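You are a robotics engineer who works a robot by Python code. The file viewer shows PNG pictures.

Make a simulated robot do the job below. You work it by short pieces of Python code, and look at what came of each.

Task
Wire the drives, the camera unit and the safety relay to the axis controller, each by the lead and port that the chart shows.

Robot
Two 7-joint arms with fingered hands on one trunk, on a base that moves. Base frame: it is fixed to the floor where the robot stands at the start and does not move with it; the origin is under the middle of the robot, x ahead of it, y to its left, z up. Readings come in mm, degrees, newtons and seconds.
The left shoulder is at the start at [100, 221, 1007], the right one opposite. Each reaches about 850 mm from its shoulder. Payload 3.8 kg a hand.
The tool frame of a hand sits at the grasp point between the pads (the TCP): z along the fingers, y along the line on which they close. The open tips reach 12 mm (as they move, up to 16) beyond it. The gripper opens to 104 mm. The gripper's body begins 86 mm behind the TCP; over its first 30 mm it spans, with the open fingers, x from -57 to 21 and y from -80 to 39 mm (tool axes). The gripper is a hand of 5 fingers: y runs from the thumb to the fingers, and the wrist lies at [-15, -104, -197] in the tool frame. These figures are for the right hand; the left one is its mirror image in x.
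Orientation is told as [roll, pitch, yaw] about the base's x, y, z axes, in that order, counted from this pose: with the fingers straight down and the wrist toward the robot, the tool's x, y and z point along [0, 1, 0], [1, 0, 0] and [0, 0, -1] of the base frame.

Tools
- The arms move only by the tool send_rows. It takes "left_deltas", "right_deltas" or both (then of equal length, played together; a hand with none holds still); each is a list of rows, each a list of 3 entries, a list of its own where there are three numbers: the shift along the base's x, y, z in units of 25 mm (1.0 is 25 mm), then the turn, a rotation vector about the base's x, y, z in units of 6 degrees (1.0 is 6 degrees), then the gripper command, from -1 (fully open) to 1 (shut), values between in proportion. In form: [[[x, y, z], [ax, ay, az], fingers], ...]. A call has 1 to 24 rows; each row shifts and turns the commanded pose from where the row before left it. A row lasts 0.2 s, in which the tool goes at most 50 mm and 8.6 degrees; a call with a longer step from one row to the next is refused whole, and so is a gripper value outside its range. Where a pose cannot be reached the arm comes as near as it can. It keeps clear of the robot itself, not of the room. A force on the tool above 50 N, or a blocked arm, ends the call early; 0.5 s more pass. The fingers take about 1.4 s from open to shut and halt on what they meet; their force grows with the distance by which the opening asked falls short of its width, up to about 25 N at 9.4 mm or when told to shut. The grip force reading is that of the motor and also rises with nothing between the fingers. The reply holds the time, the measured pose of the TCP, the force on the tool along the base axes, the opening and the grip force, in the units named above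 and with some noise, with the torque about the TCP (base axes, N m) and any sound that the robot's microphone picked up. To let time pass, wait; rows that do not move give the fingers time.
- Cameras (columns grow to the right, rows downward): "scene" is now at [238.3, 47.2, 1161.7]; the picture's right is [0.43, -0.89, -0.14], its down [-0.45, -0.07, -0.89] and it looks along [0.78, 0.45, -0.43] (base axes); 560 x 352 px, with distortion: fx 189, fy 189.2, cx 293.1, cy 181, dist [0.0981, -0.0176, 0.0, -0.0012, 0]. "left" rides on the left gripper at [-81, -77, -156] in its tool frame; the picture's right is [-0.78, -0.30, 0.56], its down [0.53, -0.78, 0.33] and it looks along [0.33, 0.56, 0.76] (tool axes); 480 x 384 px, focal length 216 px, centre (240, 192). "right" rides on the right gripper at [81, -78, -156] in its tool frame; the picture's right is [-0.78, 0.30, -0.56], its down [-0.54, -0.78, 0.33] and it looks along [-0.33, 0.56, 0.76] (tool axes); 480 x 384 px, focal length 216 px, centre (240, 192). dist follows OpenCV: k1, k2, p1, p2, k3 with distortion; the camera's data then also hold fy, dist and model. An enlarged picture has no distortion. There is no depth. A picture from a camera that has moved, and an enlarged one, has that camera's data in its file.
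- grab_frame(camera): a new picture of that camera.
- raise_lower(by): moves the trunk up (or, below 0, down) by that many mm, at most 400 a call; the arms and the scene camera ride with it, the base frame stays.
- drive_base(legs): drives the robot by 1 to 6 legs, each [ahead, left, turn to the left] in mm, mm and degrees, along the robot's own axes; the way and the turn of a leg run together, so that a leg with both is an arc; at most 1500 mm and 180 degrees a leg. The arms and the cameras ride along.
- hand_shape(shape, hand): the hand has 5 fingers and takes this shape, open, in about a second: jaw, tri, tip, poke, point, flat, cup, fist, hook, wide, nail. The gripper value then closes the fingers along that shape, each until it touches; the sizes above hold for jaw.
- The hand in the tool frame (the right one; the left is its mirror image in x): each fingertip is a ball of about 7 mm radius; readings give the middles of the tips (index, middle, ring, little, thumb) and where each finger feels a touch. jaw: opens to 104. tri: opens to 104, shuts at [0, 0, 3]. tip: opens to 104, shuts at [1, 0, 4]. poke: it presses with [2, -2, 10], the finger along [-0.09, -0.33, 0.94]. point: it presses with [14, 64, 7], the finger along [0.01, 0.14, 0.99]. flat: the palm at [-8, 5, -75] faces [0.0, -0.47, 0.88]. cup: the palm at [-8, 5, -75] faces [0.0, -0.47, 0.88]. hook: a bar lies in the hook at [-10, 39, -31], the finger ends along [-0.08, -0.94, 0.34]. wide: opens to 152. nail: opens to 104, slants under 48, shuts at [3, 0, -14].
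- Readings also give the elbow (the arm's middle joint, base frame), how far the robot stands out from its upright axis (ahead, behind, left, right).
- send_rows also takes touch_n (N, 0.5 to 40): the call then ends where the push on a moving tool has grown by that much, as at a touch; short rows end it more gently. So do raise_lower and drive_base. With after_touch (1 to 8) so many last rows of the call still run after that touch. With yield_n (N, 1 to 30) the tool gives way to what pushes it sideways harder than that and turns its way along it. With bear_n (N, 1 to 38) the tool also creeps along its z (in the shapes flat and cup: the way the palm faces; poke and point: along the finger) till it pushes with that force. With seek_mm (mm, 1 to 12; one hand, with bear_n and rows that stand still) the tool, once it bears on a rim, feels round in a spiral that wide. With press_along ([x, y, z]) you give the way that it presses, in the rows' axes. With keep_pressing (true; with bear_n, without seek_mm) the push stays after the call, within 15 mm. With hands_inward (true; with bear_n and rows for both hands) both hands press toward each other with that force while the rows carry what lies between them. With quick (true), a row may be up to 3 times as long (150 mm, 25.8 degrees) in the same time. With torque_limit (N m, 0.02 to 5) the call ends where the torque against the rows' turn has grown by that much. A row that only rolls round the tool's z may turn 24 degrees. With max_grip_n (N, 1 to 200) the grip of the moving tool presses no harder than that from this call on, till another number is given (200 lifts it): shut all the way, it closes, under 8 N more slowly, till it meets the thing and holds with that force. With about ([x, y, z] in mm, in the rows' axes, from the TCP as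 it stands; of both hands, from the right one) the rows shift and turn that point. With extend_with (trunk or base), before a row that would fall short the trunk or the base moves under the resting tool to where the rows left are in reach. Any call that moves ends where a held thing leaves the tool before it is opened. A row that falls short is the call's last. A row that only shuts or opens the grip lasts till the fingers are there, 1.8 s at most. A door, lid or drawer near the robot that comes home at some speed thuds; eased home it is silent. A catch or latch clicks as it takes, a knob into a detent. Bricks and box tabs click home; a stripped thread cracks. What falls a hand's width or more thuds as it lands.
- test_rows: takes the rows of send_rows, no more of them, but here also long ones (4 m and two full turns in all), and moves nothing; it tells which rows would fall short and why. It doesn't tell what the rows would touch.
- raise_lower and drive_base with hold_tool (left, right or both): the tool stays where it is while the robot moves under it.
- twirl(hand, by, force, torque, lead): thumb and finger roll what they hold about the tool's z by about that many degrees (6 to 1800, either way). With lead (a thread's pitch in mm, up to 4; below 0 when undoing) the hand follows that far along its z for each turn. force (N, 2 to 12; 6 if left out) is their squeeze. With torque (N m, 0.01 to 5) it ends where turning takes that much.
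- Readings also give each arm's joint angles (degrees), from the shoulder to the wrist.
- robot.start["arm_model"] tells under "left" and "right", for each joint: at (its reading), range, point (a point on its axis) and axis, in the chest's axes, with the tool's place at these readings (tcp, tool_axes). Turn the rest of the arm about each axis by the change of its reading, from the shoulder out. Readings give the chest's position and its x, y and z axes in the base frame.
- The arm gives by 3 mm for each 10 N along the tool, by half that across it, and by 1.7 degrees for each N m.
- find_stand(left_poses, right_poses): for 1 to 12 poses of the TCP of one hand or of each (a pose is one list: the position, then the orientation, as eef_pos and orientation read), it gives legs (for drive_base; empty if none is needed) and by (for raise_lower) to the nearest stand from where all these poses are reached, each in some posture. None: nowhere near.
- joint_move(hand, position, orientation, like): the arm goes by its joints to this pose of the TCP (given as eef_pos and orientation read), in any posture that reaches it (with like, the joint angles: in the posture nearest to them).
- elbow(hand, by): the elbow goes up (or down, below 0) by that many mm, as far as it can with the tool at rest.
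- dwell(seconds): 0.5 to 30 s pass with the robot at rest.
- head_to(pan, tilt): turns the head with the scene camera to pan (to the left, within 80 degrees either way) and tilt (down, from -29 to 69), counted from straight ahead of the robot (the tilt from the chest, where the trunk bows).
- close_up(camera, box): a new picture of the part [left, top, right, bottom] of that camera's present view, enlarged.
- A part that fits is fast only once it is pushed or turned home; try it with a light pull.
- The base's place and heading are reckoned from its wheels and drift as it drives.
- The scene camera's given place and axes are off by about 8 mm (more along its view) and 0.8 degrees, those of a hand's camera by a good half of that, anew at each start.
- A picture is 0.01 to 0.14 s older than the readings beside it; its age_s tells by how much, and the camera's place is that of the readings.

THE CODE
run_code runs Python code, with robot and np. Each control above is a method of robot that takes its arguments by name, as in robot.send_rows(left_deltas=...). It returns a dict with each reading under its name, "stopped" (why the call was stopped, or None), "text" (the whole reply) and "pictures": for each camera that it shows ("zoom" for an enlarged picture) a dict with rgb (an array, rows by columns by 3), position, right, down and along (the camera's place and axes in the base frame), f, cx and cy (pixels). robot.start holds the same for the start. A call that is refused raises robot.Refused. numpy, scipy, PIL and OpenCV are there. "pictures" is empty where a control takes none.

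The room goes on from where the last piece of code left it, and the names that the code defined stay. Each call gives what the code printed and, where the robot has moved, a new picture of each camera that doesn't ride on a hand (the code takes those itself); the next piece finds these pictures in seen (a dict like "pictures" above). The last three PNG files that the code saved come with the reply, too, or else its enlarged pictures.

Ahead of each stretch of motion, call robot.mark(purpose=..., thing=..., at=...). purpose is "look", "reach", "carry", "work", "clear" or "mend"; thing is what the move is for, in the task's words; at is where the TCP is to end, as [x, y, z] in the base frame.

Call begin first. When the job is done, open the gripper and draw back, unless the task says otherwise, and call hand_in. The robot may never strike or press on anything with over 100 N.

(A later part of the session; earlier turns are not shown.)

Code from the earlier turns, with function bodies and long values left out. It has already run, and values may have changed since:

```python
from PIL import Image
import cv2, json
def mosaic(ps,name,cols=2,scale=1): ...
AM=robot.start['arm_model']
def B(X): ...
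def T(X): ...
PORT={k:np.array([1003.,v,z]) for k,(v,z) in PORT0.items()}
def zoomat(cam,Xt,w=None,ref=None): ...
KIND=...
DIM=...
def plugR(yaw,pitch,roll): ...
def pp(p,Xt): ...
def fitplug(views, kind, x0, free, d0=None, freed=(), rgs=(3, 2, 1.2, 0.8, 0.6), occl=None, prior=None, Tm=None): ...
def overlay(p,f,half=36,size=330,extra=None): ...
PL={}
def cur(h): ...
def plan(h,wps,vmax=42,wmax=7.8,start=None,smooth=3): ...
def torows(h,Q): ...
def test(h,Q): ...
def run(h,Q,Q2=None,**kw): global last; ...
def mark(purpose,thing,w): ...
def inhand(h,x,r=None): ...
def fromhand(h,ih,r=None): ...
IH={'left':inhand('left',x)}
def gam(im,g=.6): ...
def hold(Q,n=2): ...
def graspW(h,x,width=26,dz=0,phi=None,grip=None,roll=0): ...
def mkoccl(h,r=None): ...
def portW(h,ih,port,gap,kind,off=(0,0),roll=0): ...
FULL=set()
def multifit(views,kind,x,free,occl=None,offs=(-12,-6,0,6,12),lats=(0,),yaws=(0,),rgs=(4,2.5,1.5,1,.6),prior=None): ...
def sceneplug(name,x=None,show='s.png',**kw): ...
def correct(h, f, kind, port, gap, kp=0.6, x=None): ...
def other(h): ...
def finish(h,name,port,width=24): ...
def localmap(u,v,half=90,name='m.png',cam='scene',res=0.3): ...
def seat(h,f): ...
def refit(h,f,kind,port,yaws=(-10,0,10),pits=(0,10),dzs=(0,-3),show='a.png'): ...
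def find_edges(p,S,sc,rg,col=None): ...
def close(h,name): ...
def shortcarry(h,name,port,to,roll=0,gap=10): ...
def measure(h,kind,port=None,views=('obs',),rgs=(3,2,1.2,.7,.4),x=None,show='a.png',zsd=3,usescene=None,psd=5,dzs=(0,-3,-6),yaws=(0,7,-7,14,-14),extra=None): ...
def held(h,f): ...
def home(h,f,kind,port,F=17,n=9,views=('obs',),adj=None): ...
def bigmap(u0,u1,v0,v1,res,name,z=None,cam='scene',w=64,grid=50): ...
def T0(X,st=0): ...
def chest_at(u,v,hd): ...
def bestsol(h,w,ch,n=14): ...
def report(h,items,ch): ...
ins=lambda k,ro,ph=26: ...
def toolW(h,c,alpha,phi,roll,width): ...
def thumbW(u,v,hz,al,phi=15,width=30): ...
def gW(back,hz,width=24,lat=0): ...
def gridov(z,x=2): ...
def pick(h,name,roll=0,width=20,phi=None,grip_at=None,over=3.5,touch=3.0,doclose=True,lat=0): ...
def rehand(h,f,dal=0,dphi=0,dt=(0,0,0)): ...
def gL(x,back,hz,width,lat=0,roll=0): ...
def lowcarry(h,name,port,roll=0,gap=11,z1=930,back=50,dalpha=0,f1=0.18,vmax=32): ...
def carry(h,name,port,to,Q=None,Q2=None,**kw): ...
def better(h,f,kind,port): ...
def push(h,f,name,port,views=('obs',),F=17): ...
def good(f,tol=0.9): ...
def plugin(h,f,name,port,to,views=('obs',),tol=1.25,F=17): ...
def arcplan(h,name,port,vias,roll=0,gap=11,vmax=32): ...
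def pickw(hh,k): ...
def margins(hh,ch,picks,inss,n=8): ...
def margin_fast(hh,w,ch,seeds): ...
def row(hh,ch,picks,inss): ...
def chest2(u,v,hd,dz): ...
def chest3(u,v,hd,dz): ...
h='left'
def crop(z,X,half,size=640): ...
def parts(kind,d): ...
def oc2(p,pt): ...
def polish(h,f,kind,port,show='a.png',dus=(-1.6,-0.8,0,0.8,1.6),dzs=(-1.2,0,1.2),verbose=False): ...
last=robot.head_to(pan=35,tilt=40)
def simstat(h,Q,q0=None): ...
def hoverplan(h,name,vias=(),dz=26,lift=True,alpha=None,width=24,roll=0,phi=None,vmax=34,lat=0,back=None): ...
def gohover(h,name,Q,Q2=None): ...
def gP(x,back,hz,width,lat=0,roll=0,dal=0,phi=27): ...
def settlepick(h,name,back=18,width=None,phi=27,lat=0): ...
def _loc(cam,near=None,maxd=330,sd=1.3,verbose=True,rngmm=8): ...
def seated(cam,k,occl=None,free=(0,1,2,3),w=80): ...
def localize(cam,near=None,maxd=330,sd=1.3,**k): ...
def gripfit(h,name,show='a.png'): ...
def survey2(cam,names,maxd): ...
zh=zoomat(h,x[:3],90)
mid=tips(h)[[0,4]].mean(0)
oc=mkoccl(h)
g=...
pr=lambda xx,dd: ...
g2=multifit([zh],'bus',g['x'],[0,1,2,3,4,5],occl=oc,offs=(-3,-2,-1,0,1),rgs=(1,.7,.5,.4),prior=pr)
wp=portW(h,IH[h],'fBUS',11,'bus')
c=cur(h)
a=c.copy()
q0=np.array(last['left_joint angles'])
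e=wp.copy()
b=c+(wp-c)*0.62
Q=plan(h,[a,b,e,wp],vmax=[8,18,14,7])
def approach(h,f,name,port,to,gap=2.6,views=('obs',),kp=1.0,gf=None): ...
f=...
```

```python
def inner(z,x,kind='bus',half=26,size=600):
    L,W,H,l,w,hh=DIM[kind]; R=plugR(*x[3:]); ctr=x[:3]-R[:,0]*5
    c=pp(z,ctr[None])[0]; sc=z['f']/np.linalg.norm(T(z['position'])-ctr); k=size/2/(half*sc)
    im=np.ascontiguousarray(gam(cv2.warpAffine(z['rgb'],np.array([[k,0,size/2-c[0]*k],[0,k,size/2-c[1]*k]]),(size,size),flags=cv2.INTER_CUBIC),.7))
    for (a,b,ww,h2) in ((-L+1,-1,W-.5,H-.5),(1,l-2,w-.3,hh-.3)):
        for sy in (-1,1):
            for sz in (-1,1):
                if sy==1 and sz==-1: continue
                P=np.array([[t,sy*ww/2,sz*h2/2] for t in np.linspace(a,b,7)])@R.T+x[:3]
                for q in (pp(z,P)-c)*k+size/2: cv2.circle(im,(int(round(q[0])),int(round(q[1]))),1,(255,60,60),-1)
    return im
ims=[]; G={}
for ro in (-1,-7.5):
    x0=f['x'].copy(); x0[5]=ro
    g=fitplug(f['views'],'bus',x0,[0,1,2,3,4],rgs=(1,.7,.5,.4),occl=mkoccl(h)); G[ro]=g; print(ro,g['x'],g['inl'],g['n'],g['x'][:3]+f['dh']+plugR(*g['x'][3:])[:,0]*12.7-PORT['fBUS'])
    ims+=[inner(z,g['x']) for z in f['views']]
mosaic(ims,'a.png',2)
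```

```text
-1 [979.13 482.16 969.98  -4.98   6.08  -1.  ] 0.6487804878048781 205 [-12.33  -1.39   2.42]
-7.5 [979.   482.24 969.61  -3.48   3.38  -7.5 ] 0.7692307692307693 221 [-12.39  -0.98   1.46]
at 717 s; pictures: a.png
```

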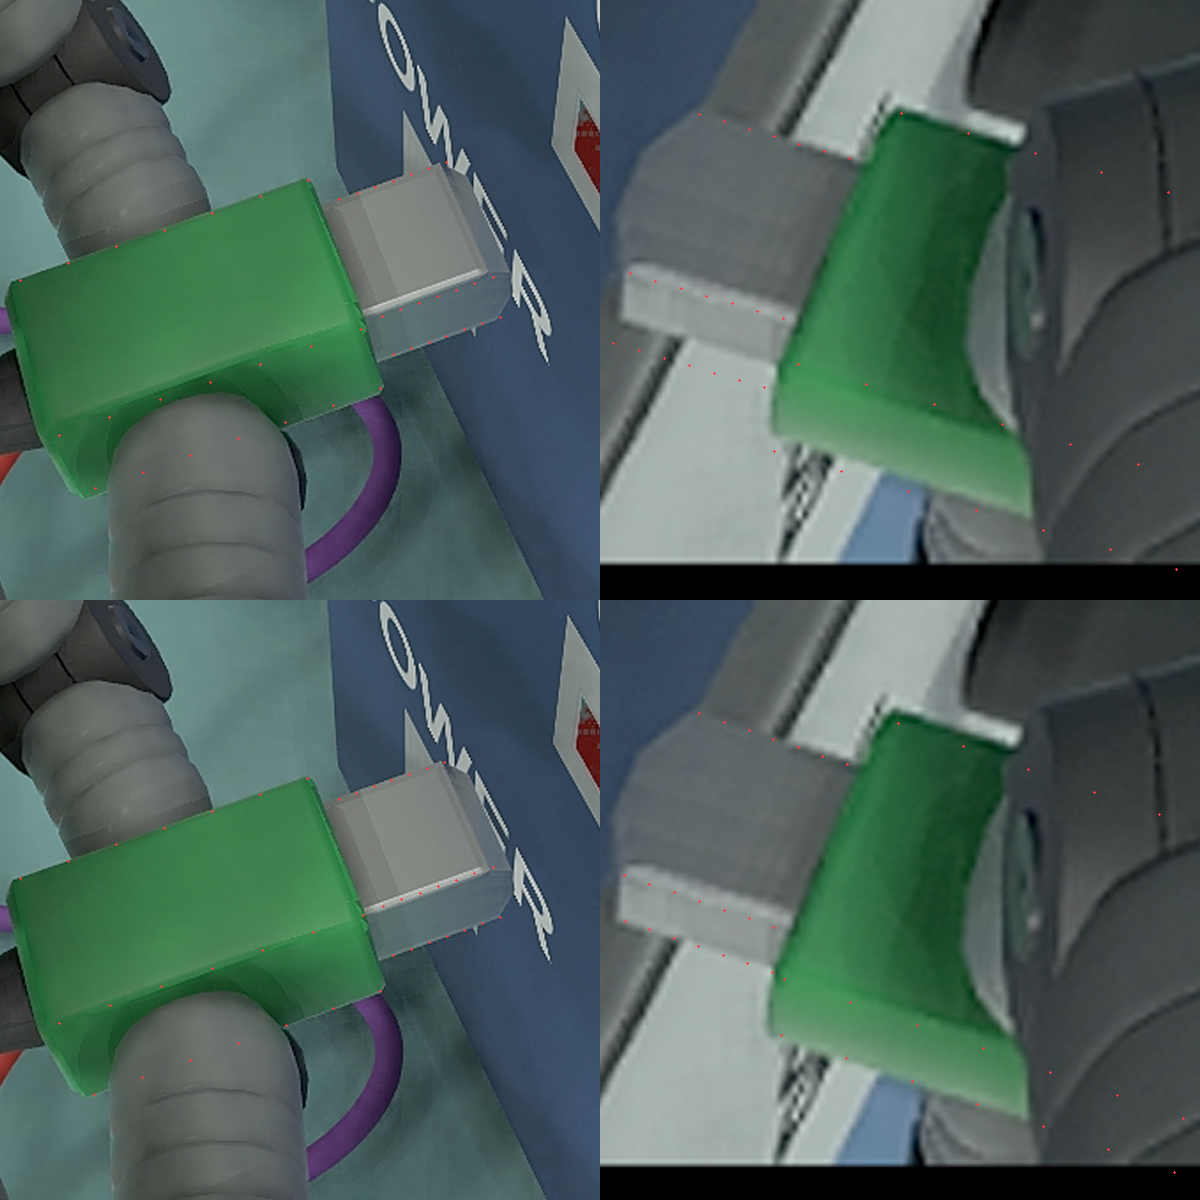

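```python
import inspect
print(f['x'], cur('left'))
```

```text
[978.98 482.24 969.63  -3.46   3.35  -7.78] [965.98 485.37 955.4   -3.91  31.3   -0.3    0.  ]
at 717 s; pictures: none, as the robot has not moved
```

```python
h='left'
f=approach(h,f,'green1','fBUS','front drive BUS',gap=2.6)
f=polish(h,f,'bus','fBUS',dus=(-0.8,0,0.8),dzs=(-1,0,1))
print(cur(h))
```

```text
step [ 8.79  1.23  0.51  3.47 -3.41  7.75  0.  ]
t719.1 left tcp [975.3 485.5 956. ] a,phi,roll [-0.6 27.8  7.5] F [ 0.3  0.2 -0.5] w 9.8 gf 11.1 q [71, 86, -86, 76, 38, -69, 134] elb [ 563.  422. 1213.] | stop: None
   > left_mean force: [-0.15, 0.04, -0.32]
   > left_touch: [[-4.5, 7.4, -12.7], -, -, -, [-3.0, -9.2, -15.4]]
   > right_mean force: [-0.11, 0.07, 0.09]
   > left joints allow a turn about the tool's z of: [90.0, -70.0]
left local shift [0.08 0.96 0.62] ['fBUS'] res 0.01
right local shift [ 0.21 -0.37 -0.48] ['fBUS', 'sBUS'] res 0.38
hand  [988.31 481.76 969.68  -0.09   1.41   0.39] inl 0.77 112
all   [988.37 482.06 969.19  -0.35   1.79   0.95] inl 0.82 217 sd [0.06 0.06 0.05 0.39 0.41 0.45]
TIP-PORT [-1.86 -1.06  1.  ] front -14.55
pinch behind front 16.4 axis off tips [ 0.04 -0.13 -1.22]
polish du 0 [988.37 482.07 969.18  -0.42   1.89   1.05] inl 0.82 217 TIP-PORT [-1.86 -1.07  1.01]
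[975.34 485.45 956.    -0.61  27.8    7.5    0.  ]
at 719 s; pictures: scene, a.png
```

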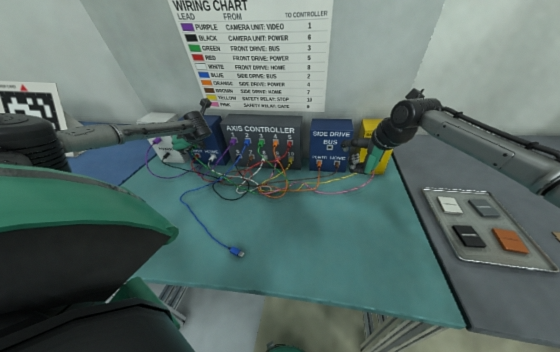

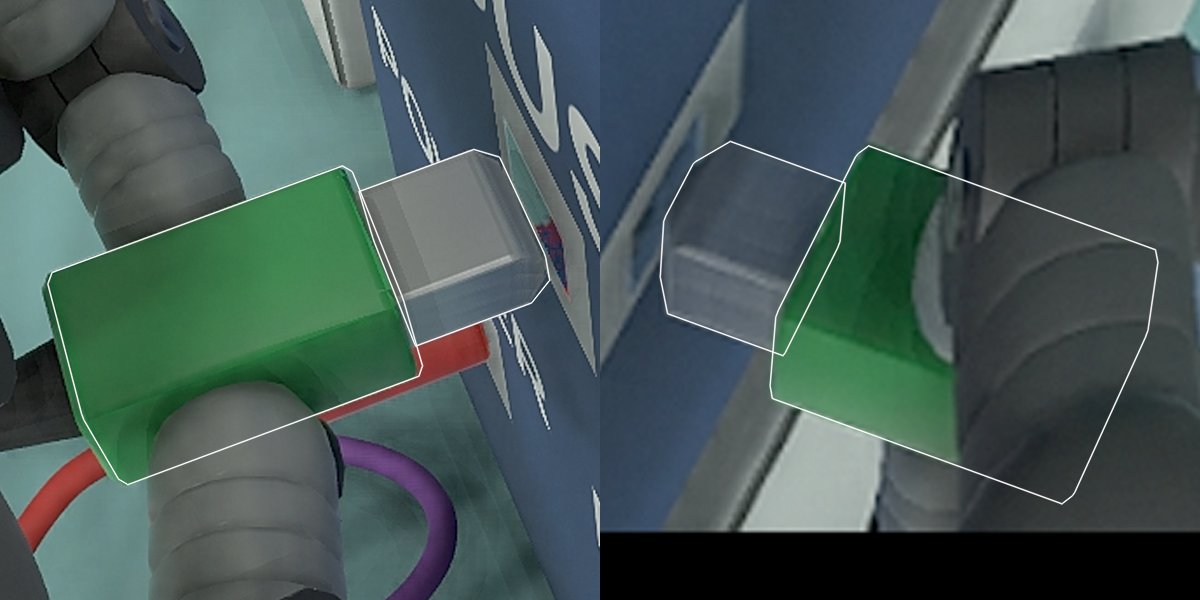

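```python
f=push(h,f,'green1','fBUS')
print(f.get('done'),f['tip'],cur(h))
```

```text
t721.3 left tcp [980.9 486.2 954.4] a,phi,roll [-0.6 28.1  7.4] F [-0.8  0.3 -0.6] w 9.9 gf 15.5 q [71, 85, -86, 74, 38, -68, 134] elb [ 566.  419. 1212.] | stop: stopped in row 9 (left hand): the force on the tool changed by as much as was asked; the commanded pose now lies on the row's line, as far along as the tool got
   > left_touch: [[-4.4, 7.2, -11.2], -, -, -, [-3.6, -8.9, -13.0]]
   > left joints allow a turn about the tool's z of: [90.0, -60.0]
   > stopped in row 9 (left hand): the force on the tool changed by as much as was asked; the commanded pose now lies on the row's line, as far along as the tool got
hand went in by 3.5 mean F [-1.41 -0.73 -0.37]
left local shift [-0.98  1.66  0.81] ['fBUS'] res 0.01
right local shift [ 0.43 -0.64 -0.18] ['sBUS'] res 0.00
hand  [993.97 481.63 969.34  -2.15   3.63   0.41] inl 0.97 66
all   [994.31 482.25 968.34  -1.21   1.97   1.99] inl 0.85 121 sd [0.13 0.08 0.05 0.5  0.49 0.47]
TIP-PORT [ 3.02 -0.36  0.38] front -9.67
pinch behind front 16.9 axis off tips [ 0.02 -1.59 -1.51]
t723.8 left tcp [988.3 486.3 953.9] a,phi,roll [-0.4 27.9  7.5] F [-14.4  -2.   -1.9] w 9.6 gf 25.2 q [71, 83, -86, 71, 38, -68, 132] elb [ 571.  413. 1208.] | stop: None
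   > left_mean force: [-9.68, -4.97, -2.34]
   > left_touch: [[-3.1, 6.6, -11.2], -, -, -, [-3.8, -9.2, -12.0]]
   > right_mean force: [-0.2, 0.32, -0.14]
   > left joints allow a turn about the tool's z of: [90.0, -50.0]
left no port seen
right local shift [ 0.69 -0.91 -0.18] ['sBUS'] res 0.01
hand  [1003.26  482.88  969.51   -2.45    0.39    1.8 ] inl 0.75 28
all   [1003.23  483.1   969.15   -2.45    0.36    1.51] inl 0.74 62 sd [0.15 0.21 0.18 1.15 1.22 0.74]
TIP-PORT [11.94  0.22  0.83] front -0.75
pinch behind front 19.2 axis off tips [0.02 0.67 1.12]
False [11.94  0.22  0.83] [988.26 486.28 953.9   -0.41  27.9    7.5    0.  ]
at 724 s; pictures: scene, a.png
```

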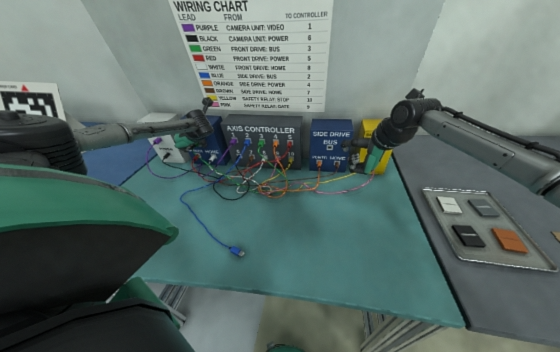

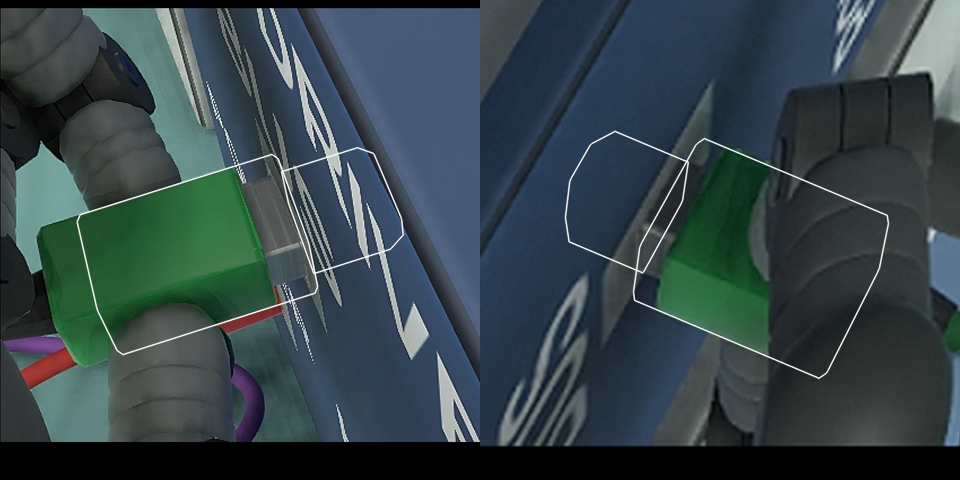

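```python
x=np.array([998.3,482.6,968.6,-1.5,1.0,1.0])
f=measure(h,'bus','fBUS',views=('obs',),zsd=1.0,psd=3,x=x,rgs=(2.5,1.5,1,.6,.4),dzs=(0,1.5,-1.5),yaws=(0,))
f=polish(h,f,'bus','fBUS',dus=(-0.8,0,0.8),dzs=(-1,0,1))
print(last['text'])
```

```text
left local shift [0.69 0.61 0.45] ['fBUS'] res 0.00
right local shift [ 0.69 -0.91 -0.18] ['sBUS'] res 0.01
hand  [997.52 483.38 969.08  -2.94   0.93   0.36] inl 0.96 47
all   [997.53 482.87 969.85  -3.06   1.01   2.32] inl 0.93 81 sd [0.09 0.09 0.07 0.61 0.87 0.64]
TIP-PORT [ 7.91 -1.2   1.32] front -4.77
pinch behind front 13.6 axis off tips [-0.01  0.33  1.71]
polish du 0 [997.56 482.88 969.85  -2.72   0.55   2.29] inl 0.93 80 TIP-PORT [ 7.94 -1.12  1.22]
time: 724.3
left_eef_pos: [733.1, 791.0, 953.9]
left_orientation: [-27.9, -7.5, 109.1]
left_force: [-13.3, -5.9, -2.8]
left_mean force: [-13.03, -5.94, -2.19]
left_moment: [-0.01, -0.15, -0.01]
left_gripper_width: 9.6
left_grip_force: 25.2
left_shape: nail
left_fingertips: [[-4.0, 11.6, -13.8], [9.5, -2.5, -58.7], [24.9, -4.0, -66.0], [37.5, -5.8, -70.6], [-1.9, -14.0, -15.4]]
left_touch: [[-5.6, 7.4, -12.8], -, -, -, [-3.7, -8.2, -11.4]]
left_joint angles: [70.8, 82.8, -85.6, 71.2, 38.3, -68.3, 132.5]
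left_elbow: [369.2, 583.5, 1207.7]
right_eef_pos: [805.6, 225.1, 1030.5]
right_orientation: [28.2, 62.1, -70.7]
right_force: [-0.3, -0.1, -0.3]
right_mean force: [0.18, -0.15, 0.11]
right_moment: [-0.01, -0.02, 0.02]
right_gripper_width: 23.6
right_grip_force: 0.1
right_shape: nail
right_fingertips: [[2.1, 19.8, -14.6], [-8.7, -4.0, -47.1], [-25.1, -7.4, -54.7], [-35.9, -9.5, -60.9], [1.6, -19.2, -15.5]]
right_joint angles: [85.8, -2.2, -82.2, 54.4, 86.7, -62.5, 139.0]
right_elbow: [497.6, -126.5, 1191.1]
trunk travel left (down, up): [-304.0, 153.0]
robot x, y, heading: [209.9, 93.3, -7.8]
stands out: [599.0, 352.0, 804.0, 297.0]
chest position: [196.1, 95.8, 1231.5]
chest axes: [[0.9889, -0.1352, -0.0611], [0.1355, 0.9908, 0.0007], [0.0605, -0.009, 0.9981]]
head pan, tilt: [35.0, 40.1]
at 724 s; pictures: a.png
```

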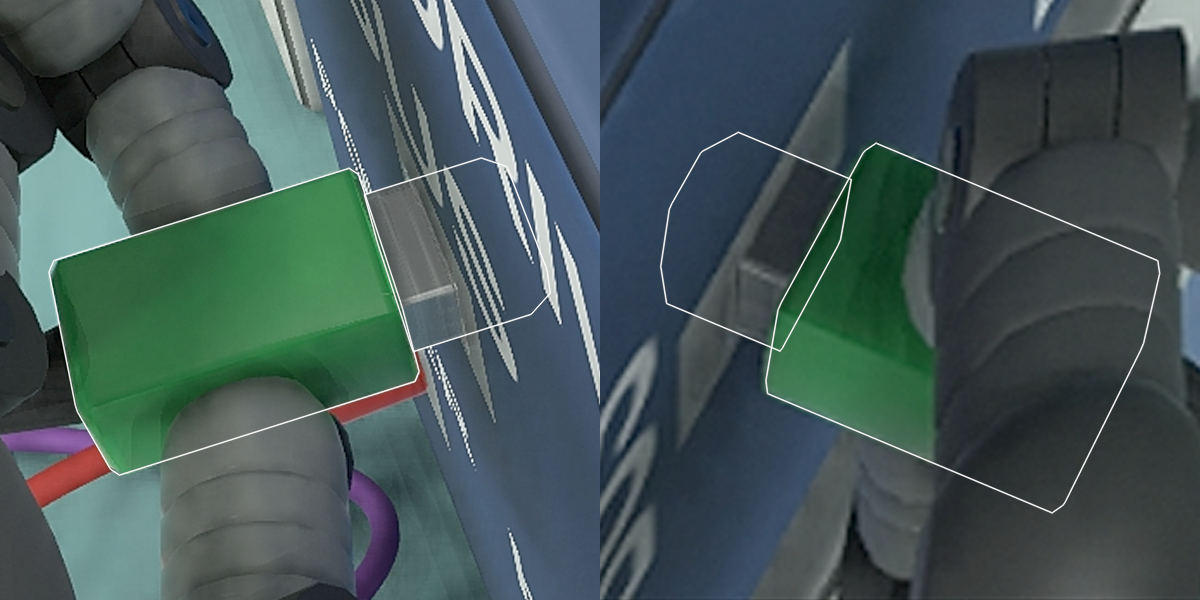

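```python
f=home(h,f,'bus','fBUS',F=18,n=9,adj=np.array([-1.3,-0.3]))
print(f['snap'],f['tip'],cur(h)); print([l for l in last['text'].split('\n') if 'heard' in l])
```

```text
t726.4 left tcp [992.  486.3 954. ] a,phi,roll [-0.4 27.9  7.6] F [-16.5  -0.4  -3.5] w 9.6 gf 24.8 q [71, 82, -85, 70, 38, -68, 132] elb [ 580.  414. 1206.] | stop: None
   > left_mean force: [-12.82, -5.46, -2.72]
   > left_touch: [[-3.5, 6.5, -11.7], -, -, -, [-4.4, -8.5, -12.1]]
   > right_mean force: [0.05, -0.07, 0.13]
   > left joints allow a turn about the tool's z of: [90.0, -50.0]
   > heard: snap
left no port seen
right local shift [ 0.69 -0.87 -0.16] ['sBUS'] res 0.01
hand  [1002.56  482.41  969.79   -0.29    0.34    1.17] inl 0.97 38
all   [1002.56  482.26  970.05   -0.43    0.59    1.11] inl 0.98 64 sd [0.07 0.13 0.11 0.83 1.16 0.7 ]
TIP-PORT [12.95 -1.22  1.43] front 0.25
pinch behind front 14.3 axis off tips [-0.03 -0.99  2.08]
True [12.95 -1.22  1.43] [992.03 486.43 954.    -0.41  27.9    7.6    0.  ]
[]
at 727 s; pictures: scene, a.png
```

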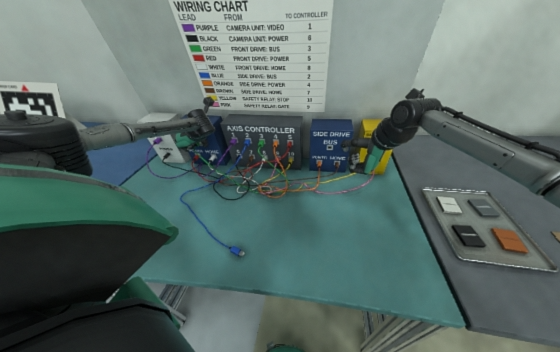

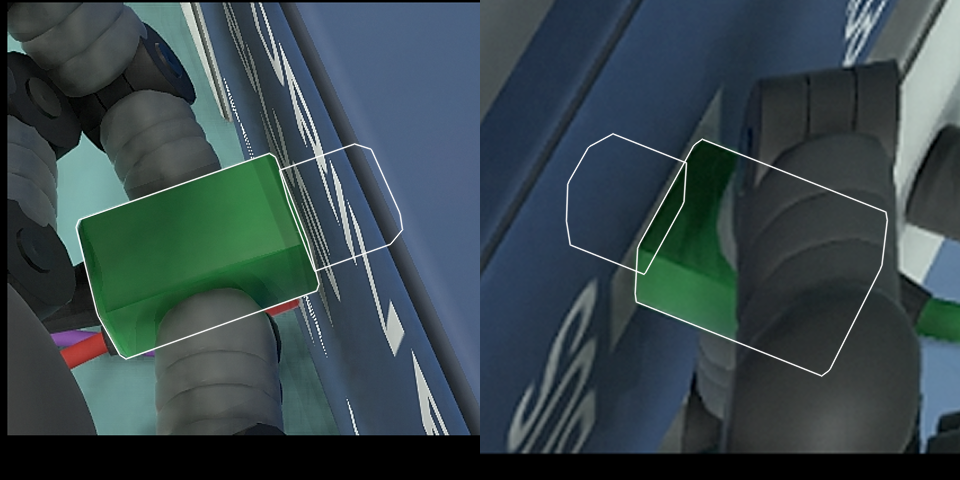

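```python
ok=finish(h,'green1','fBUS',width=25); print(ok,FULL)
g=sceneplug('blue2'); print(PL['blue2'])
```

```text
t728.5 left tcp [989.7 484.8 955.2] a,phi,roll [-0.7 27.7  7.4] F [ 4.4  1.3 -0.9] w 9.3 gf 24.9 q [71, 83, -85, 72, 38, -68, 133] elb [ 570.  415. 1208.] | stop: None
   > left_mean force: [-0.27, 1.44, -1.41]
   > left_touch: [[-5.8, 7.2, -10.3], -, -, -, [-6.4, -8.6, -12.7]]
   > right_mean force: [0.35, -0.1, 0.05]
   > left joints allow a turn about the tool's z of: [90.0, -60.0]
pull: hand moved -2.4, force 4.4
t730.5 left tcp [988.4 484.6 956.3] a,phi,roll [-0.6 27.9  7.5] F [-0.8 -0.2  0.3] w 25.9 gf 0.1 q [71, 83, -85, 72, 38, -69, 133] elb [ 570.  415. 1208.] | stop: None
   > left_mean force: [0.7, 0.14, 0.14]
   > left_touch: [-, [11.8, 0.1, -24.8], -, -, -]
   > right_mean force: [-0.18, 0.0, 0.0]
   > left joints allow a turn about the tool's z of: [90.0, -60.0]
True {'fPOW', '7', 'STOP', 'GATE', '3', '4', '1', 'fBUS', 'VIDEO', 'sHOME', '10', '8', '6', 'sPOW', '9', '2', '5', 'fHOME', 'cPOW'}
blue2 scene [ 615.67  205.55  856.5  -109.22] inl 0.89 149
[ 615.67  205.55  856.5  -109.22    0.      0.  ]
at 730 s; pictures: scene, s.png
```

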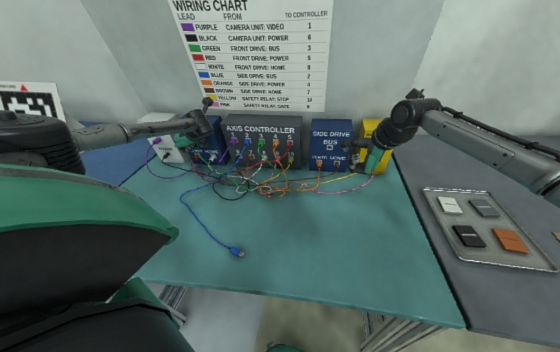

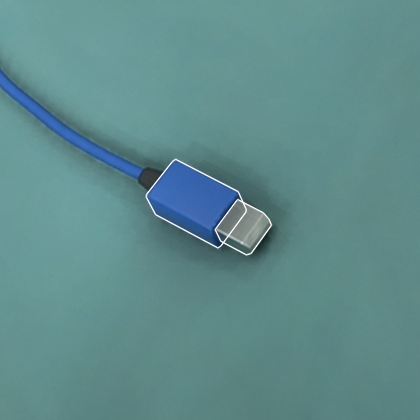

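```python
print(PORT)
z=zoomat('scene',np.array([870,300,880]),420); Image.fromarray(gam(z['rgb'],.8)).resize((1100,int(1100*z['rgb'].shape[0]/z['rgb'].shape[1]))).save('a.png')
z=zoomat('scene',np.array([870,400,880]),220); Image.fromarray(gam(z['rgb'],.8)).resize((1100,int(1100*z['rgb'].shape[0]/z['rgb'].shape[1]))).save('b.png')
```

```text
{'VIDEO': array([1003.  ,  649.  ,  969.21]), 'cPOW': array([1003.  ,  649.  ,  899.21]), 'fBUS': array([1003.  ,  484.  ,  969.21]), 'fPOW': array([1003.  ,  519.  ,  899.21]), 'fHOME': array([1003.  ,  449.  ,  899.21]), 'sBUS': array([1003.  ,  -36.  ,  969.21]), 'sPOW': array([1003.  ,   -1.  ,  899.21]), 'sHOME': array([1003.  ,  -71.  ,  899.21]), 'STOP': array([1003.  , -201.  ,  969.21]), 'GATE': array([1003.  , -201.  ,  899.21]), '1': array([1003.  ,  334.  ,  984.21]), '6': array([1003.  ,  334.  ,  909.21]), '2': array([1003.  ,  279.  ,  984.21]), '7': array([1003.  ,  279.  ,  909.21]), '3': array([1003.  ,  224.  ,  984.21]), '8': array([1003.  ,  224.  ,  909.21]), '4': array([1003.  ,  169.  ,  984.21]), '9': array([1003.  ,  169.  ,  909.21]), '5': array([1003.  ,  114.  ,  984.21]), '10': array([1003.  ,  114.  ,  909.21])}
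at 730 s; pictures: a.png, b.png
```

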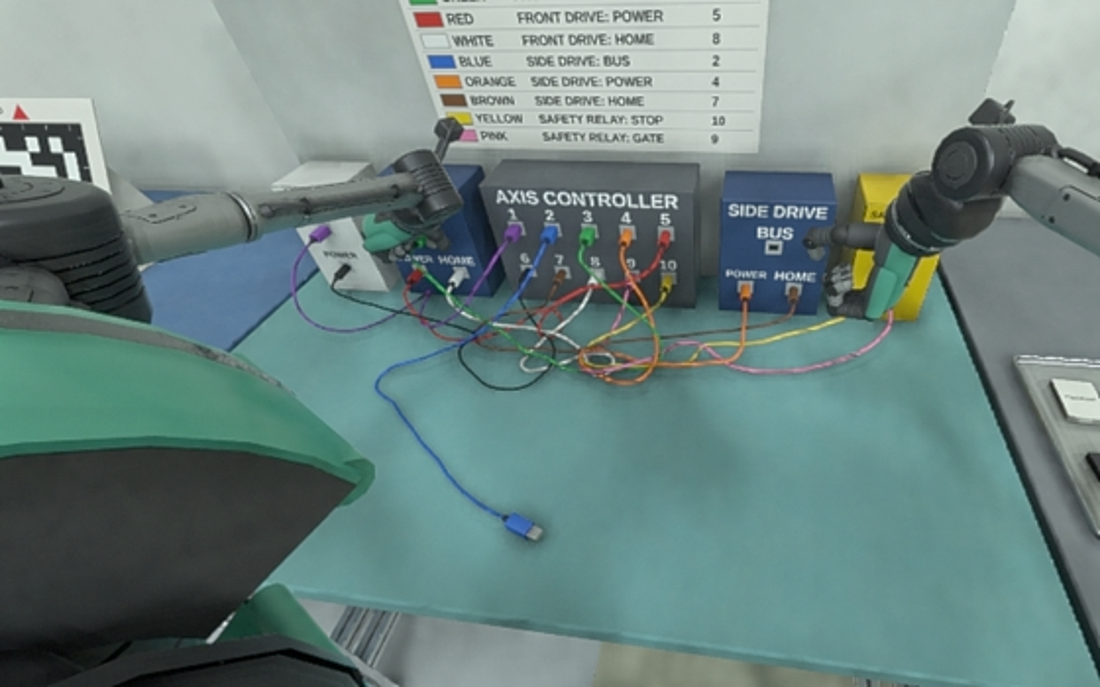

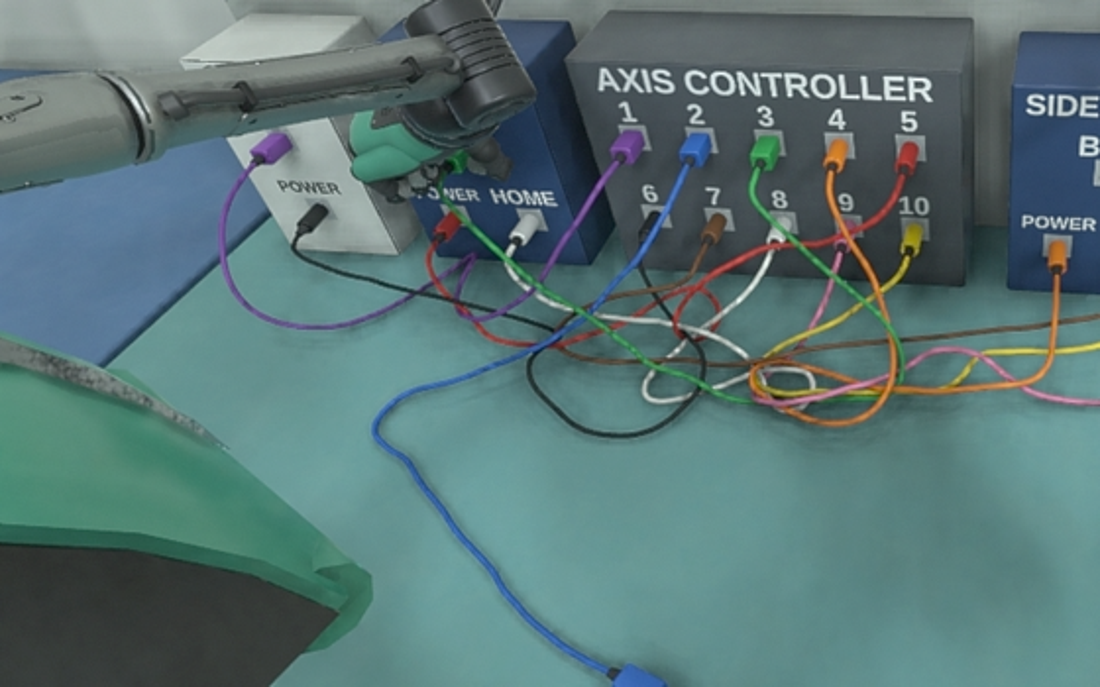

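```python
h='left'
import itertools
res=[]
for roll in (0,-6,-10):
  for phi in (27,):
    for r1,r2 in ((-20,-18),(-10,-12),(0,-10),(-25,-25)):
        vias=[[890,400,1000,-30,27,r1*.6,24],[790,270,965,-75,27,r1,24],[700,232,925,-103,27,r2,24]]
        Q=hoverplan(h,'blue2',vias=vias,dz=24,alpha=-109,width=24,roll=roll,phi=phi,back=18)
        s=simstat(h,Q); print(roll,phi,r1,r2,s)
print(AM[h]['range'])
```

```text
0 27 -20 -18 {'n': 24, 'err': np.float64(0.3), 'j6': -15, 'step': 11, 'marg': 10, 'q': array([  84.,  133., -128.,  134.,  105.,  -15.,  -15.])}
0 27 -10 -12 {'n': 24, 'err': np.float64(0.5), 'j6': -13, 'step': 14, 'marg': 10, 'q': array([  82.,  132., -127.,  134.,  108.,  -13.,  -17.])}
0 27 0 -10 {'n': 24, 'err': np.float64(0.4), 'j6': 19, 'step': 30, 'marg': 10, 'q': array([ 28., 120., -92., 133.,  79.,  19.,  28.])}
0 27 -25 -25 {'n': 26, 'err': np.float64(0.4), 'j6': -15, 'step': 10, 'marg': 10, 'q': array([  85.,  134., -128.,  134.,  105.,  -15.,  -14.])}
-6 27 -20 -18 {'n': 24, 'err': np.float64(0.3), 'j6': -16, 'step': 9, 'marg': 10, 'q': array([  77.,  128., -121.,  134.,  100.,  -16.,   -2.])}
-6 27 -10 -12 {'n': 24, 'err': np.float64(0.4), 'j6': -14, 'step': 14, 'marg': 10, 'q': array([  73.,  127., -119.,  134.,  104.,  -14.,   -4.])}
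-6 27 0 -10 {'n': 24, 'err': np.float64(0.4), 'j6': 17, 'step': 30, 'marg': 10, 'q': array([ 23., 121., -85., 133.,  75.,  13.,  39.])}
-6 27 -25 -25 {'n': 25, 'err': np.float64(0.4), 'j6': -17, 'step': 9, 'marg': 10, 'q': array([  78.,  129., -122.,  134.,  100.,  -17.,   -2.])}
-10 27 -20 -18 {'n': 24, 'err': np.float64(0.3), 'j6': -19, 'step': 9, 'marg': 10, 'q': array([  74.,  126., -117.,  133.,   98.,  -19.,    5.])}
-10 27 -10 -12 {'n': 24, 'err': np.float64(0.4), 'j6': -16, 'step': 14, 'marg': 10, 'q': array([  69.,  125., -114.,  133.,  101.,  -16.,    3.])}
-10 27 0 -10 {'n': 24, 'err': np.float64(0.5), 'j6': 17, 'step': 30, 'marg': 10, 'q': array([ 17., 121., -78., 133.,  70.,  11.,  48.])}
-10 27 -25 -25 {'n': 25, 'err': np.float64(0.2), 'j6': -20, 'step': 9, 'marg': 10, 'q': array([  75.,  126., -118.,  133.,   97.,  -20.,    5.])}
[[-66.0, 170.0], [-23.0, 147.0], [-147.0, 147.0], [2.0, 144.0], [-164.0, 164.0], [-115.0, 115.0], [-172.0, 172.0]]
at 730 s; pictures: none, as the robot has not moved
```

```python
vias=[[890,400,1000,-30,27,-12,24],[790,270,965,-75,27,-22,24],[700,232,925,-103,27,-20,24]]
QH=hoverplan(h,'blue2',vias=vias,dz=24,alpha=-109,width=24,roll=0,phi=27,back=18)
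s=simstat(h,QH); print(s); 
wg=graspW(h,PL['blue2'],width=24,phi=27,grip=18); wg[3]=QH[-1][3]
Qd=plan(h,[wg],start=QH[-1],vmax=6); s2=simstat(h,Qd,s['q']); print(s2,wg)
wp=np.array([966,-36,955,0,27,0,0.])
for r in (-18,-14,-8,0):
    a=wg.copy(); a[2]+=24; a[6]=0; a[5]=r/3; w0=wg.copy(); w0[6]=0
    W=[a,[670,160,925,-90,27,r,0],[760,50,965,-45,27,r,0],[870,-20,975,-10,27,r/2,0],wp+[-14,0,8,0,0,0,0],wp]
    Qc=plan(h,W,start=w0,vmax=[9,28,30,30,24,8]); print(r,simstat(h,Qc,s2['q']))
QR=plan('right',[[868,-235,1030,0,28,62,24]],vmax=22); print(simstat('right',QR))
print(robot.test_rows(right_deltas=torows('right',QR))['text'])
idx=np.round(np.linspace(0,len(QH)-1,min(25,len(QH)))).astype(int); print(robot.test_rows(left_deltas=torows(h,QH[idx]))['text'])
```

```text
{'n': 25, 'err': np.float64(0.5), 'j6': -15, 'step': 11, 'marg': 10, 'q': array([  84.,  133., -128.,  134.,  105.,  -15.,  -15.])}
{'n': 7, 'err': np.float64(0.3), 'j6': -13, 'step': 1, 'marg': 10, 'q': array([  88.,  131., -134.,  130.,  106.,  -13.,  -17.])} [ 620.15  218.39  845.26 -109.22   27.      0.     24.  ]
-18 {'n': 25, 'err': np.float64(3.7), 'j6': -13, 'step': 23, 'marg': 3, 'q': array([  86.,   19.,  -96.,   50.,   51., -100.,  158.])}
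-14 {'n': 25, 'err': np.float64(11.8), 'j6': -11, 'step': 26, 'marg': 3, 'q': array([  86.,   19.,  -97.,   50.,   51., -100.,  158.])}
-8 {'n': 25, 'err': np.float64(23.4), 'j6': -8, 'step': 30, 'marg': 3, 'q': array([  87.,   19.,  -98.,   50.,   52., -100.,  159.])}
0 {'n': 25, 'err': np.float64(205.5), 'j6': 48, 'step': 83, 'marg': 3, 'q': array([-63., 144.,  45.,  86.,  78., -74., 169.])}
{'n': 11, 'err': np.float64(0.5), 'j6': -62, 'step': 3, 'marg': 21, 'q': array([ 85.,  10., -77.,  47.,  94., -67., 118.])}
every row is in reach
right fingertips at the last pose, as now bent (base frame): [[862.0, 49.0, 1020.0], [842.0, 31.0, 1052.0], [825.0, 27.0, 1054.0], [813.0, 23.0, 1056.0], [856.0, 66.0, 1055.0]]
every row is in reach
left fingertips at the last pose, as now bent (base frame): [[494.0, 419.0, 883.0], [470.0, 445.0, 908.0], [467.0, 464.0, 910.0], [466.0, 477.0, 909.0], [454.0, 420.0, 883.0]]
at 730 s; pictures: scene
```

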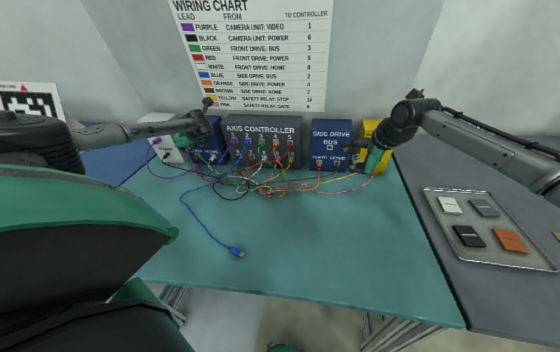

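```python
rng=np.random.default_rng(1); out=[]
w0=wg.copy(); w0[6]=0
for it in range(70):
    r=rng.uniform(-26,-10)
    a=w0.copy(); a[2]+=24; a[5]=r/3
    v1=[rng.uniform(670,740),rng.uniform(130,220),925,rng.uniform(-108,-85),rng.uniform(22,32),r,0]
    v2=[rng.uniform(770,840),rng.uniform(30,150),rng.uniform(950,975),rng.uniform(-75,-40),rng.uniform(22,32),r*rng.uniform(.6,1.1),0]
    v3=[rng.uniform(860,890),rng.uniform(-30,20),975,rng.uniform(-30,-5),27,r*rng.uniform(0,.6),0]
    W=[a,v1,v2,v3,wp+[-14,0,8,0,0,0,0],wp]
    Qc=plan(h,W,start=w0,vmax=[9,28,30,30,24,8]); s3=simstat(h,Qc,s2['q'])
    L=np.linalg.norm(np.diff(Qc[:,:3],axis=0),axis=1).sum()
    out.append((s3['step']+5*s3['err']-0.3*min(s3['marg'],12)+L*0.02,s3,np.array(W).round(0),L))
out.sort(key=lambda o:o[0])
for o in out[:4]: print(o[1],o[3]); print(o[2][:4])
```

```text
{'n': 28, 'err': np.float64(0.4), 'j6': -13, 'step': 13, 'marg': 10, 'q': array([  82.,   19.,  -88.,   50.,   44., -102.,  156.])} 478.8891903225424
[[ 620.  218.  869. -109.   27.   -7.    0.]
 [ 712.  178.  925.  -98.   28.  -22.    0.]
 [ 827.   56.  962.  -72.   27.  -22.    0.]
 [ 890.   -6.  975.  -23.   27.   -8.    0.]]
{'n': 29, 'err': np.float64(0.4), 'j6': -13, 'step': 14, 'marg': 10, 'q': array([  84.,   19.,  -93.,   50.,   47., -101.,  157.])} 490.11655206991327
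[[ 620.  218.  869. -109.   27.   -6.    0.]
 [ 710.  163.  925. -103.   23.  -18.    0.]
 [ 810.  142.  950.  -45.   32.  -16.    0.]
 [ 889.    5.  975.  -16.   27.   -5.    0.]]
{'n': 30, 'err': np.float64(0.4), 'j6': -13, 'step': 13, 'marg': 5, 'q': array([  81.,   19.,  -86.,   50.,   41., -103.,  155.])} 476.3551995973953
[[ 620.  218.  869. -109.   27.   -8.    0.]
 [ 693.  179.  925.  -99.   26.  -23.    0.]
 [ 838.   50.  965.  -74.   23.  -16.    0.]
 [ 890.    6.  975.   -8.   27.   -1.    0.]]
{'n': 29, 'err': np.float64(0.4), 'j6': -13, 'step': 14, 'marg': 8, 'q': array([  83.,   19.,  -90.,   50.,   44., -102.,  156.])} 477.7697171900218
[[ 620.  218.  869. -109.   27.   -7.    0.]
 [ 733.  131.  925. -101.   30.  -20.    0.]
 [ 781.   73.  971.  -63.   24.  -21.    0.]
 [ 862.   13.  975.  -22.   27.   -2.    0.]]
at 730 s; pictures: none, as the robot has not moved
```

```python
CW=out[0][2]
g=gohover(h,'blue2',QH,QR); print(PL['blue2'])
```

```text
t736.4 left tcp [618.7 218.4 869.2] a,phi,roll [-109.1   26.8    0. ] F [0.8 0.1 0.1] w 25.3 gf 0.1 q [84, 134, -128, 134, 105, -15, -15] elb [ 328.  476. 1246.] | stop: None
   > left_mean force: [0.36, -0.22, 0.07]
   > right_mean force: [0.13, -0.21, 0.46]
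   > left joints allow a turn about the tool's z of: [180.0, 0.0]
   > right joints allow a turn about the tool's z of: [10.0, -80.0]
t736.4 right tcp [ 867.1 -235.6 1030.1] a,phi,roll [-0.3 27.8 62. ] F [-1.5 -0.6 -0.2] w 23.6 gf 0.0 q [85, 10, -77, 48, 93, -68, 118] elb [ 434. -360. 1191.] | stop: None
   > left_mean force: [0.36, -0.22, 0.07]
   > right_mean force: [0.13, -0.21, 0.46]
   > left joints allow a turn about the tool's z of: [180.0, 0.0]
   > right joints allow a turn about the tool's z of: [10.0, -80.0]
blue2 hand [ 615.86  205.47  856.5  -108.98] inl 0.96 136
[ 615.86  205.47  856.5  -108.98    0.      0.  ]
at 736 s; pictures: scene, a.png
```

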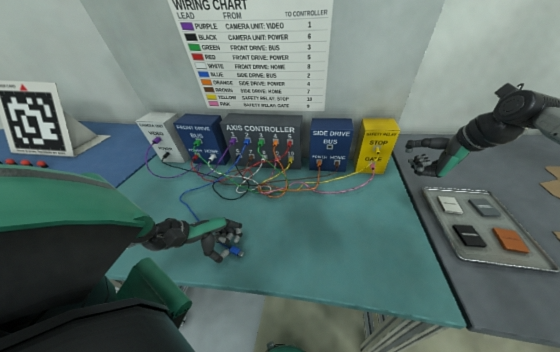

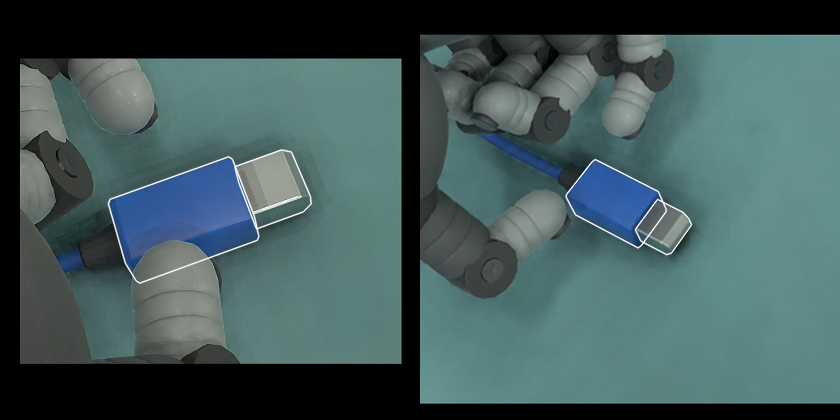

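```python
f=pick(h,'blue2',roll=0,width=24,phi=27,grip_at=18); print(f['held'],f['x'],cur(h))
```

```text
t739.3 left tcp [621.  217.7 843.7] a,phi,roll [-109.1   26.8   -0.1] F [-0.9 -1.3  2.1] w 25.6 gf 0.0 q [87, 131, -133, 130, 106, -12, -17] elb [ 341.  478. 1228.] | stop: stopped in row 12 (left hand): the force on the tool changed by as much as was asked; the commanded pose now lies on the row's line, as far along as the tool got
   > left_touch: [-, -, -, -, [2.4, -22.8, -6.8]]
   > left joints allow a turn about the tool's z of: [100.0, 0.0]
   > stopped in row 12 (left hand): the force on the tool changed by as much as was asked; the commanded pose now lies on the row's line, as far along as the tool got
ball heights [7.48 8.4 ]
t741.4 left tcp [621.3 217.1 843.2] a,phi,roll [-109.1   26.8    0.1] F [-0.3 -0.9  5. ] w 12.5 gf 10.4 q [88, 131, -134, 130, 106, -12, -17] elb [ 343.  478. 1229.] | stop: None
   > left_mean force: [-0.18, -0.32, 2.6]
   > left_touch: [[-0.7, 10.3, -11.2], -, -, -, [-3.1, -9.5, -14.2]]
   > right_mean force: [-0.39, 0.2, 0.06]
   > left joints allow a turn about the tool's z of: [90.0, 0.0]
t741.9 left tcp [621.6 217.6 842.8] a,phi,roll [-109.1   26.8    0.1] F [-0.3 -0.6  2.7] w 11.9 gf 12.8 q [88, 131, -134, 130, 106, -12, -17] elb [ 343.  478. 1229.] | stop: None
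   > left_mean force: [-0.03, 0.45, 4.1]
   > left_touch: [[-0.6, 9.0, -10.2], -, -, -, [-3.1, -8.9, -12.4]]
   > right_mean force: [-0.1, 0.12, 0.25]
ball heights [6.63 8.6 ]
grip [ 614.56  205.81  856.67 -109.96    0.01   -0.51] inl 0.99 112 in hand [-18.28  -2.73  -6.31] yaw rel -0.8
pinch behind front 17.7 axis off tips [-1.    0.36 -0.85]
[-2.5, 11.9, -14.1] [-3.2, -14.7, -16.0]
True [ 614.56  205.81  856.67 -109.96    0.01   -0.51] [ 621.57  217.63  842.8  -109.11   26.8     0.1     0.  ]
at 742 s; pictures: scene, a.png
```

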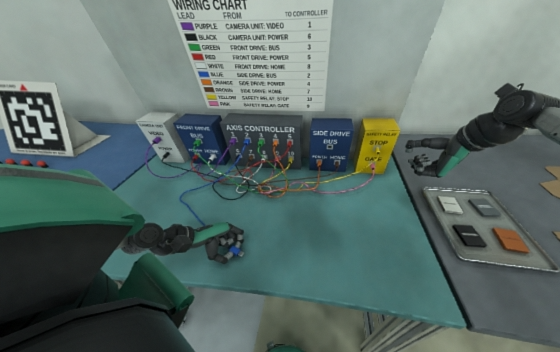

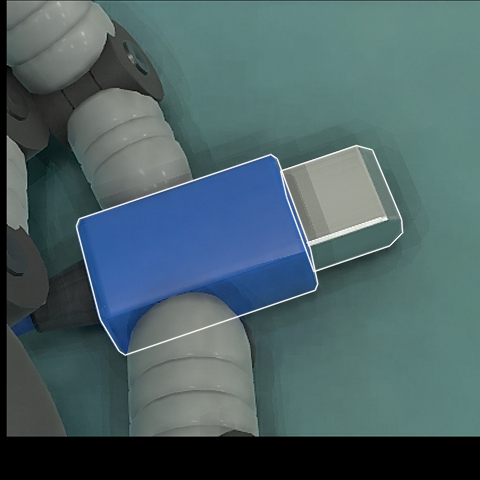

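```python
c=cur(h); wp=portW(h,IH[h],'sBUS',-0+12,'bus',roll=0); print(wp)
wp[3]+=360*np.round((0-wp[3])/360)
a=c.copy(); a[2]+=22; a[5]=-6
W=[a,[712,178,925,-98,28,-22,0],[825,58,965,-70,27,-22,0],[885,-8,978,-22,27,-8,0],wp+[-14,0,8,0,0,0,0],wp]
Qc=plan(h,W,vmax=[8,26,28,28,22,8]); print(simstat(h,Qc)); print(Qc.round(0))
idx=np.round(np.linspace(0,len(Qc)-1,min(25,len(Qc)))).astype(int); print(robot.test_rows(left_deltas=torows(h,Qc[idx]))['text'])
```

```text
[964.79 -33.32 955.36   0.85  26.79   0.61   0.  ]
{'n': 28, 'err': np.float64(0.4), 'j6': -12, 'step': 13, 'marg': 9, 'q': array([  82.,   19.,  -88.,   49.,   43., -104.,  156.])}
[[ 622.  218.  843. -109.   27.    0.    0.]
 [ 622.  218.  845. -109.   27.   -1.    0.]
 [ 622.  218.  851. -109.   27.   -2.    0.]
 [ 623.  217.  859. -109.   27.   -4.    0.]
 [ 632.  213.  869. -108.   27.   -7.    0.]
 [ 647.  207.  882. -106.   27.  -10.    0.]
 [ 667.  198.  895. -104.   27.  -14.    0.]
 [ 687.  189.  909. -101.   28.  -18.    0.]
 [ 707.  177.  920.  -98.   28.  -20.    0.]
 [ 727.  162.  930.  -94.   28.  -22.    0.]
 [ 745.  143.  937.  -90.   28.  -22.    0.]
 [ 764.  123.  943.  -85.   28.  -22.    0.]
 [ 783.  103.  950.  -81.   27.  -22.    0.]
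 [ 801.   83.  957.  -76.   27.  -22.    0.]
 [ 818.   66.  962.  -71.   27.  -21.    0.]
 [ 831.   51.  966.  -64.   27.  -20.    0.]
 [ 841.   40.  968.  -57.   27.  -18.    0.]
 [ 850.   30.  971.  -50.   27.  -16.    0.]
 [ 860.   20.  973.  -42.   27.  -14.    0.]
 [ 869.    9.  975.  -35.   27.  -12.    0.]
 [ 880.   -1.  976.  -27.   27.   -9.    0.]
 [ 893.  -10.  975.  -20.   27.   -7.    0.]
 [ 911.  -18.  972.  -13.   27.   -5.    0.]
 [ 931.  -26.  968.   -6.   27.   -2.    0.]
 [ 947.  -31.  963.   -1.   27.   -0.    0.]
 [ 958.  -33.  959.    1.   27.    1.    0.]
 [ 962.  -33.  957.    1.   27.    1.    0.]
 [ 965.  -33.  955.    1.   27.    1.    0.]]
every row is in reach
left fingertips at the last pose, as now bent (base frame): [[876.0, 304.0, 969.0], [852.0, 280.0, 1003.0], [836.0, 271.0, 1002.0], [825.0, 265.0, 1001.0], [884.0, 279.0, 971.0]]
at 742 s; pictures: scene
```

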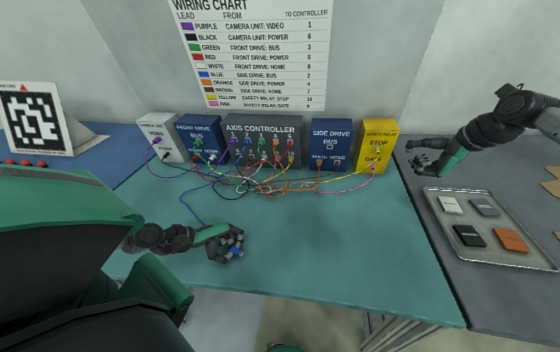

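```python
if carry(h,'blue2','sBUS','side drive BUS',Q=Qc):
    f=measure(h,'bus','sBUS',views=('obs','scene'),dzs=(0,-3,-6,3))
```

```text
t748.7 left tcp [963.7 -31.9 954.3] a,phi,roll [ 0.9 27.   0.3] F [-0.4 -0.3  0.7] w 11.2 gf 6.1 q [81, 20, -86, 51, 41, -104, 156] elb [ 667.  124. 1173.] | stop: None
   > left_mean force: [-0.06, 0.0, -0.03]
   > left_touch: [[-3.6, 7.0, -12.4], -, -, -, [-3.5, -8.0, -14.4]]
   > right_mean force: [-0.19, 0.11, -0.14]
   > left joints allow a turn about the tool's z of: [150.0, -30.0]
left local shift [0.31 1.03 0.52] ['sBUS'] res 0.01
right local shift [-0.14 -0.47 -0.82] ['sBUS'] res 0.01
scene no port seen
hand  [977.94 -35.05 968.28  -2.47   2.2    0.62] inl 0.95 120
all   [978.01 -34.65 967.44  -2.36   1.94  -0.03] inl 0.90 226 sd [0.05 0.05 0.07 0.34 0.49 0.67]
TIP-PORT [-12.     1.85  -0.82] front -24.68
pinch behind front 18.2 axis off tips [ 0.02 -1.35 -2.22]
at 749 s; pictures: scene, a.png
```

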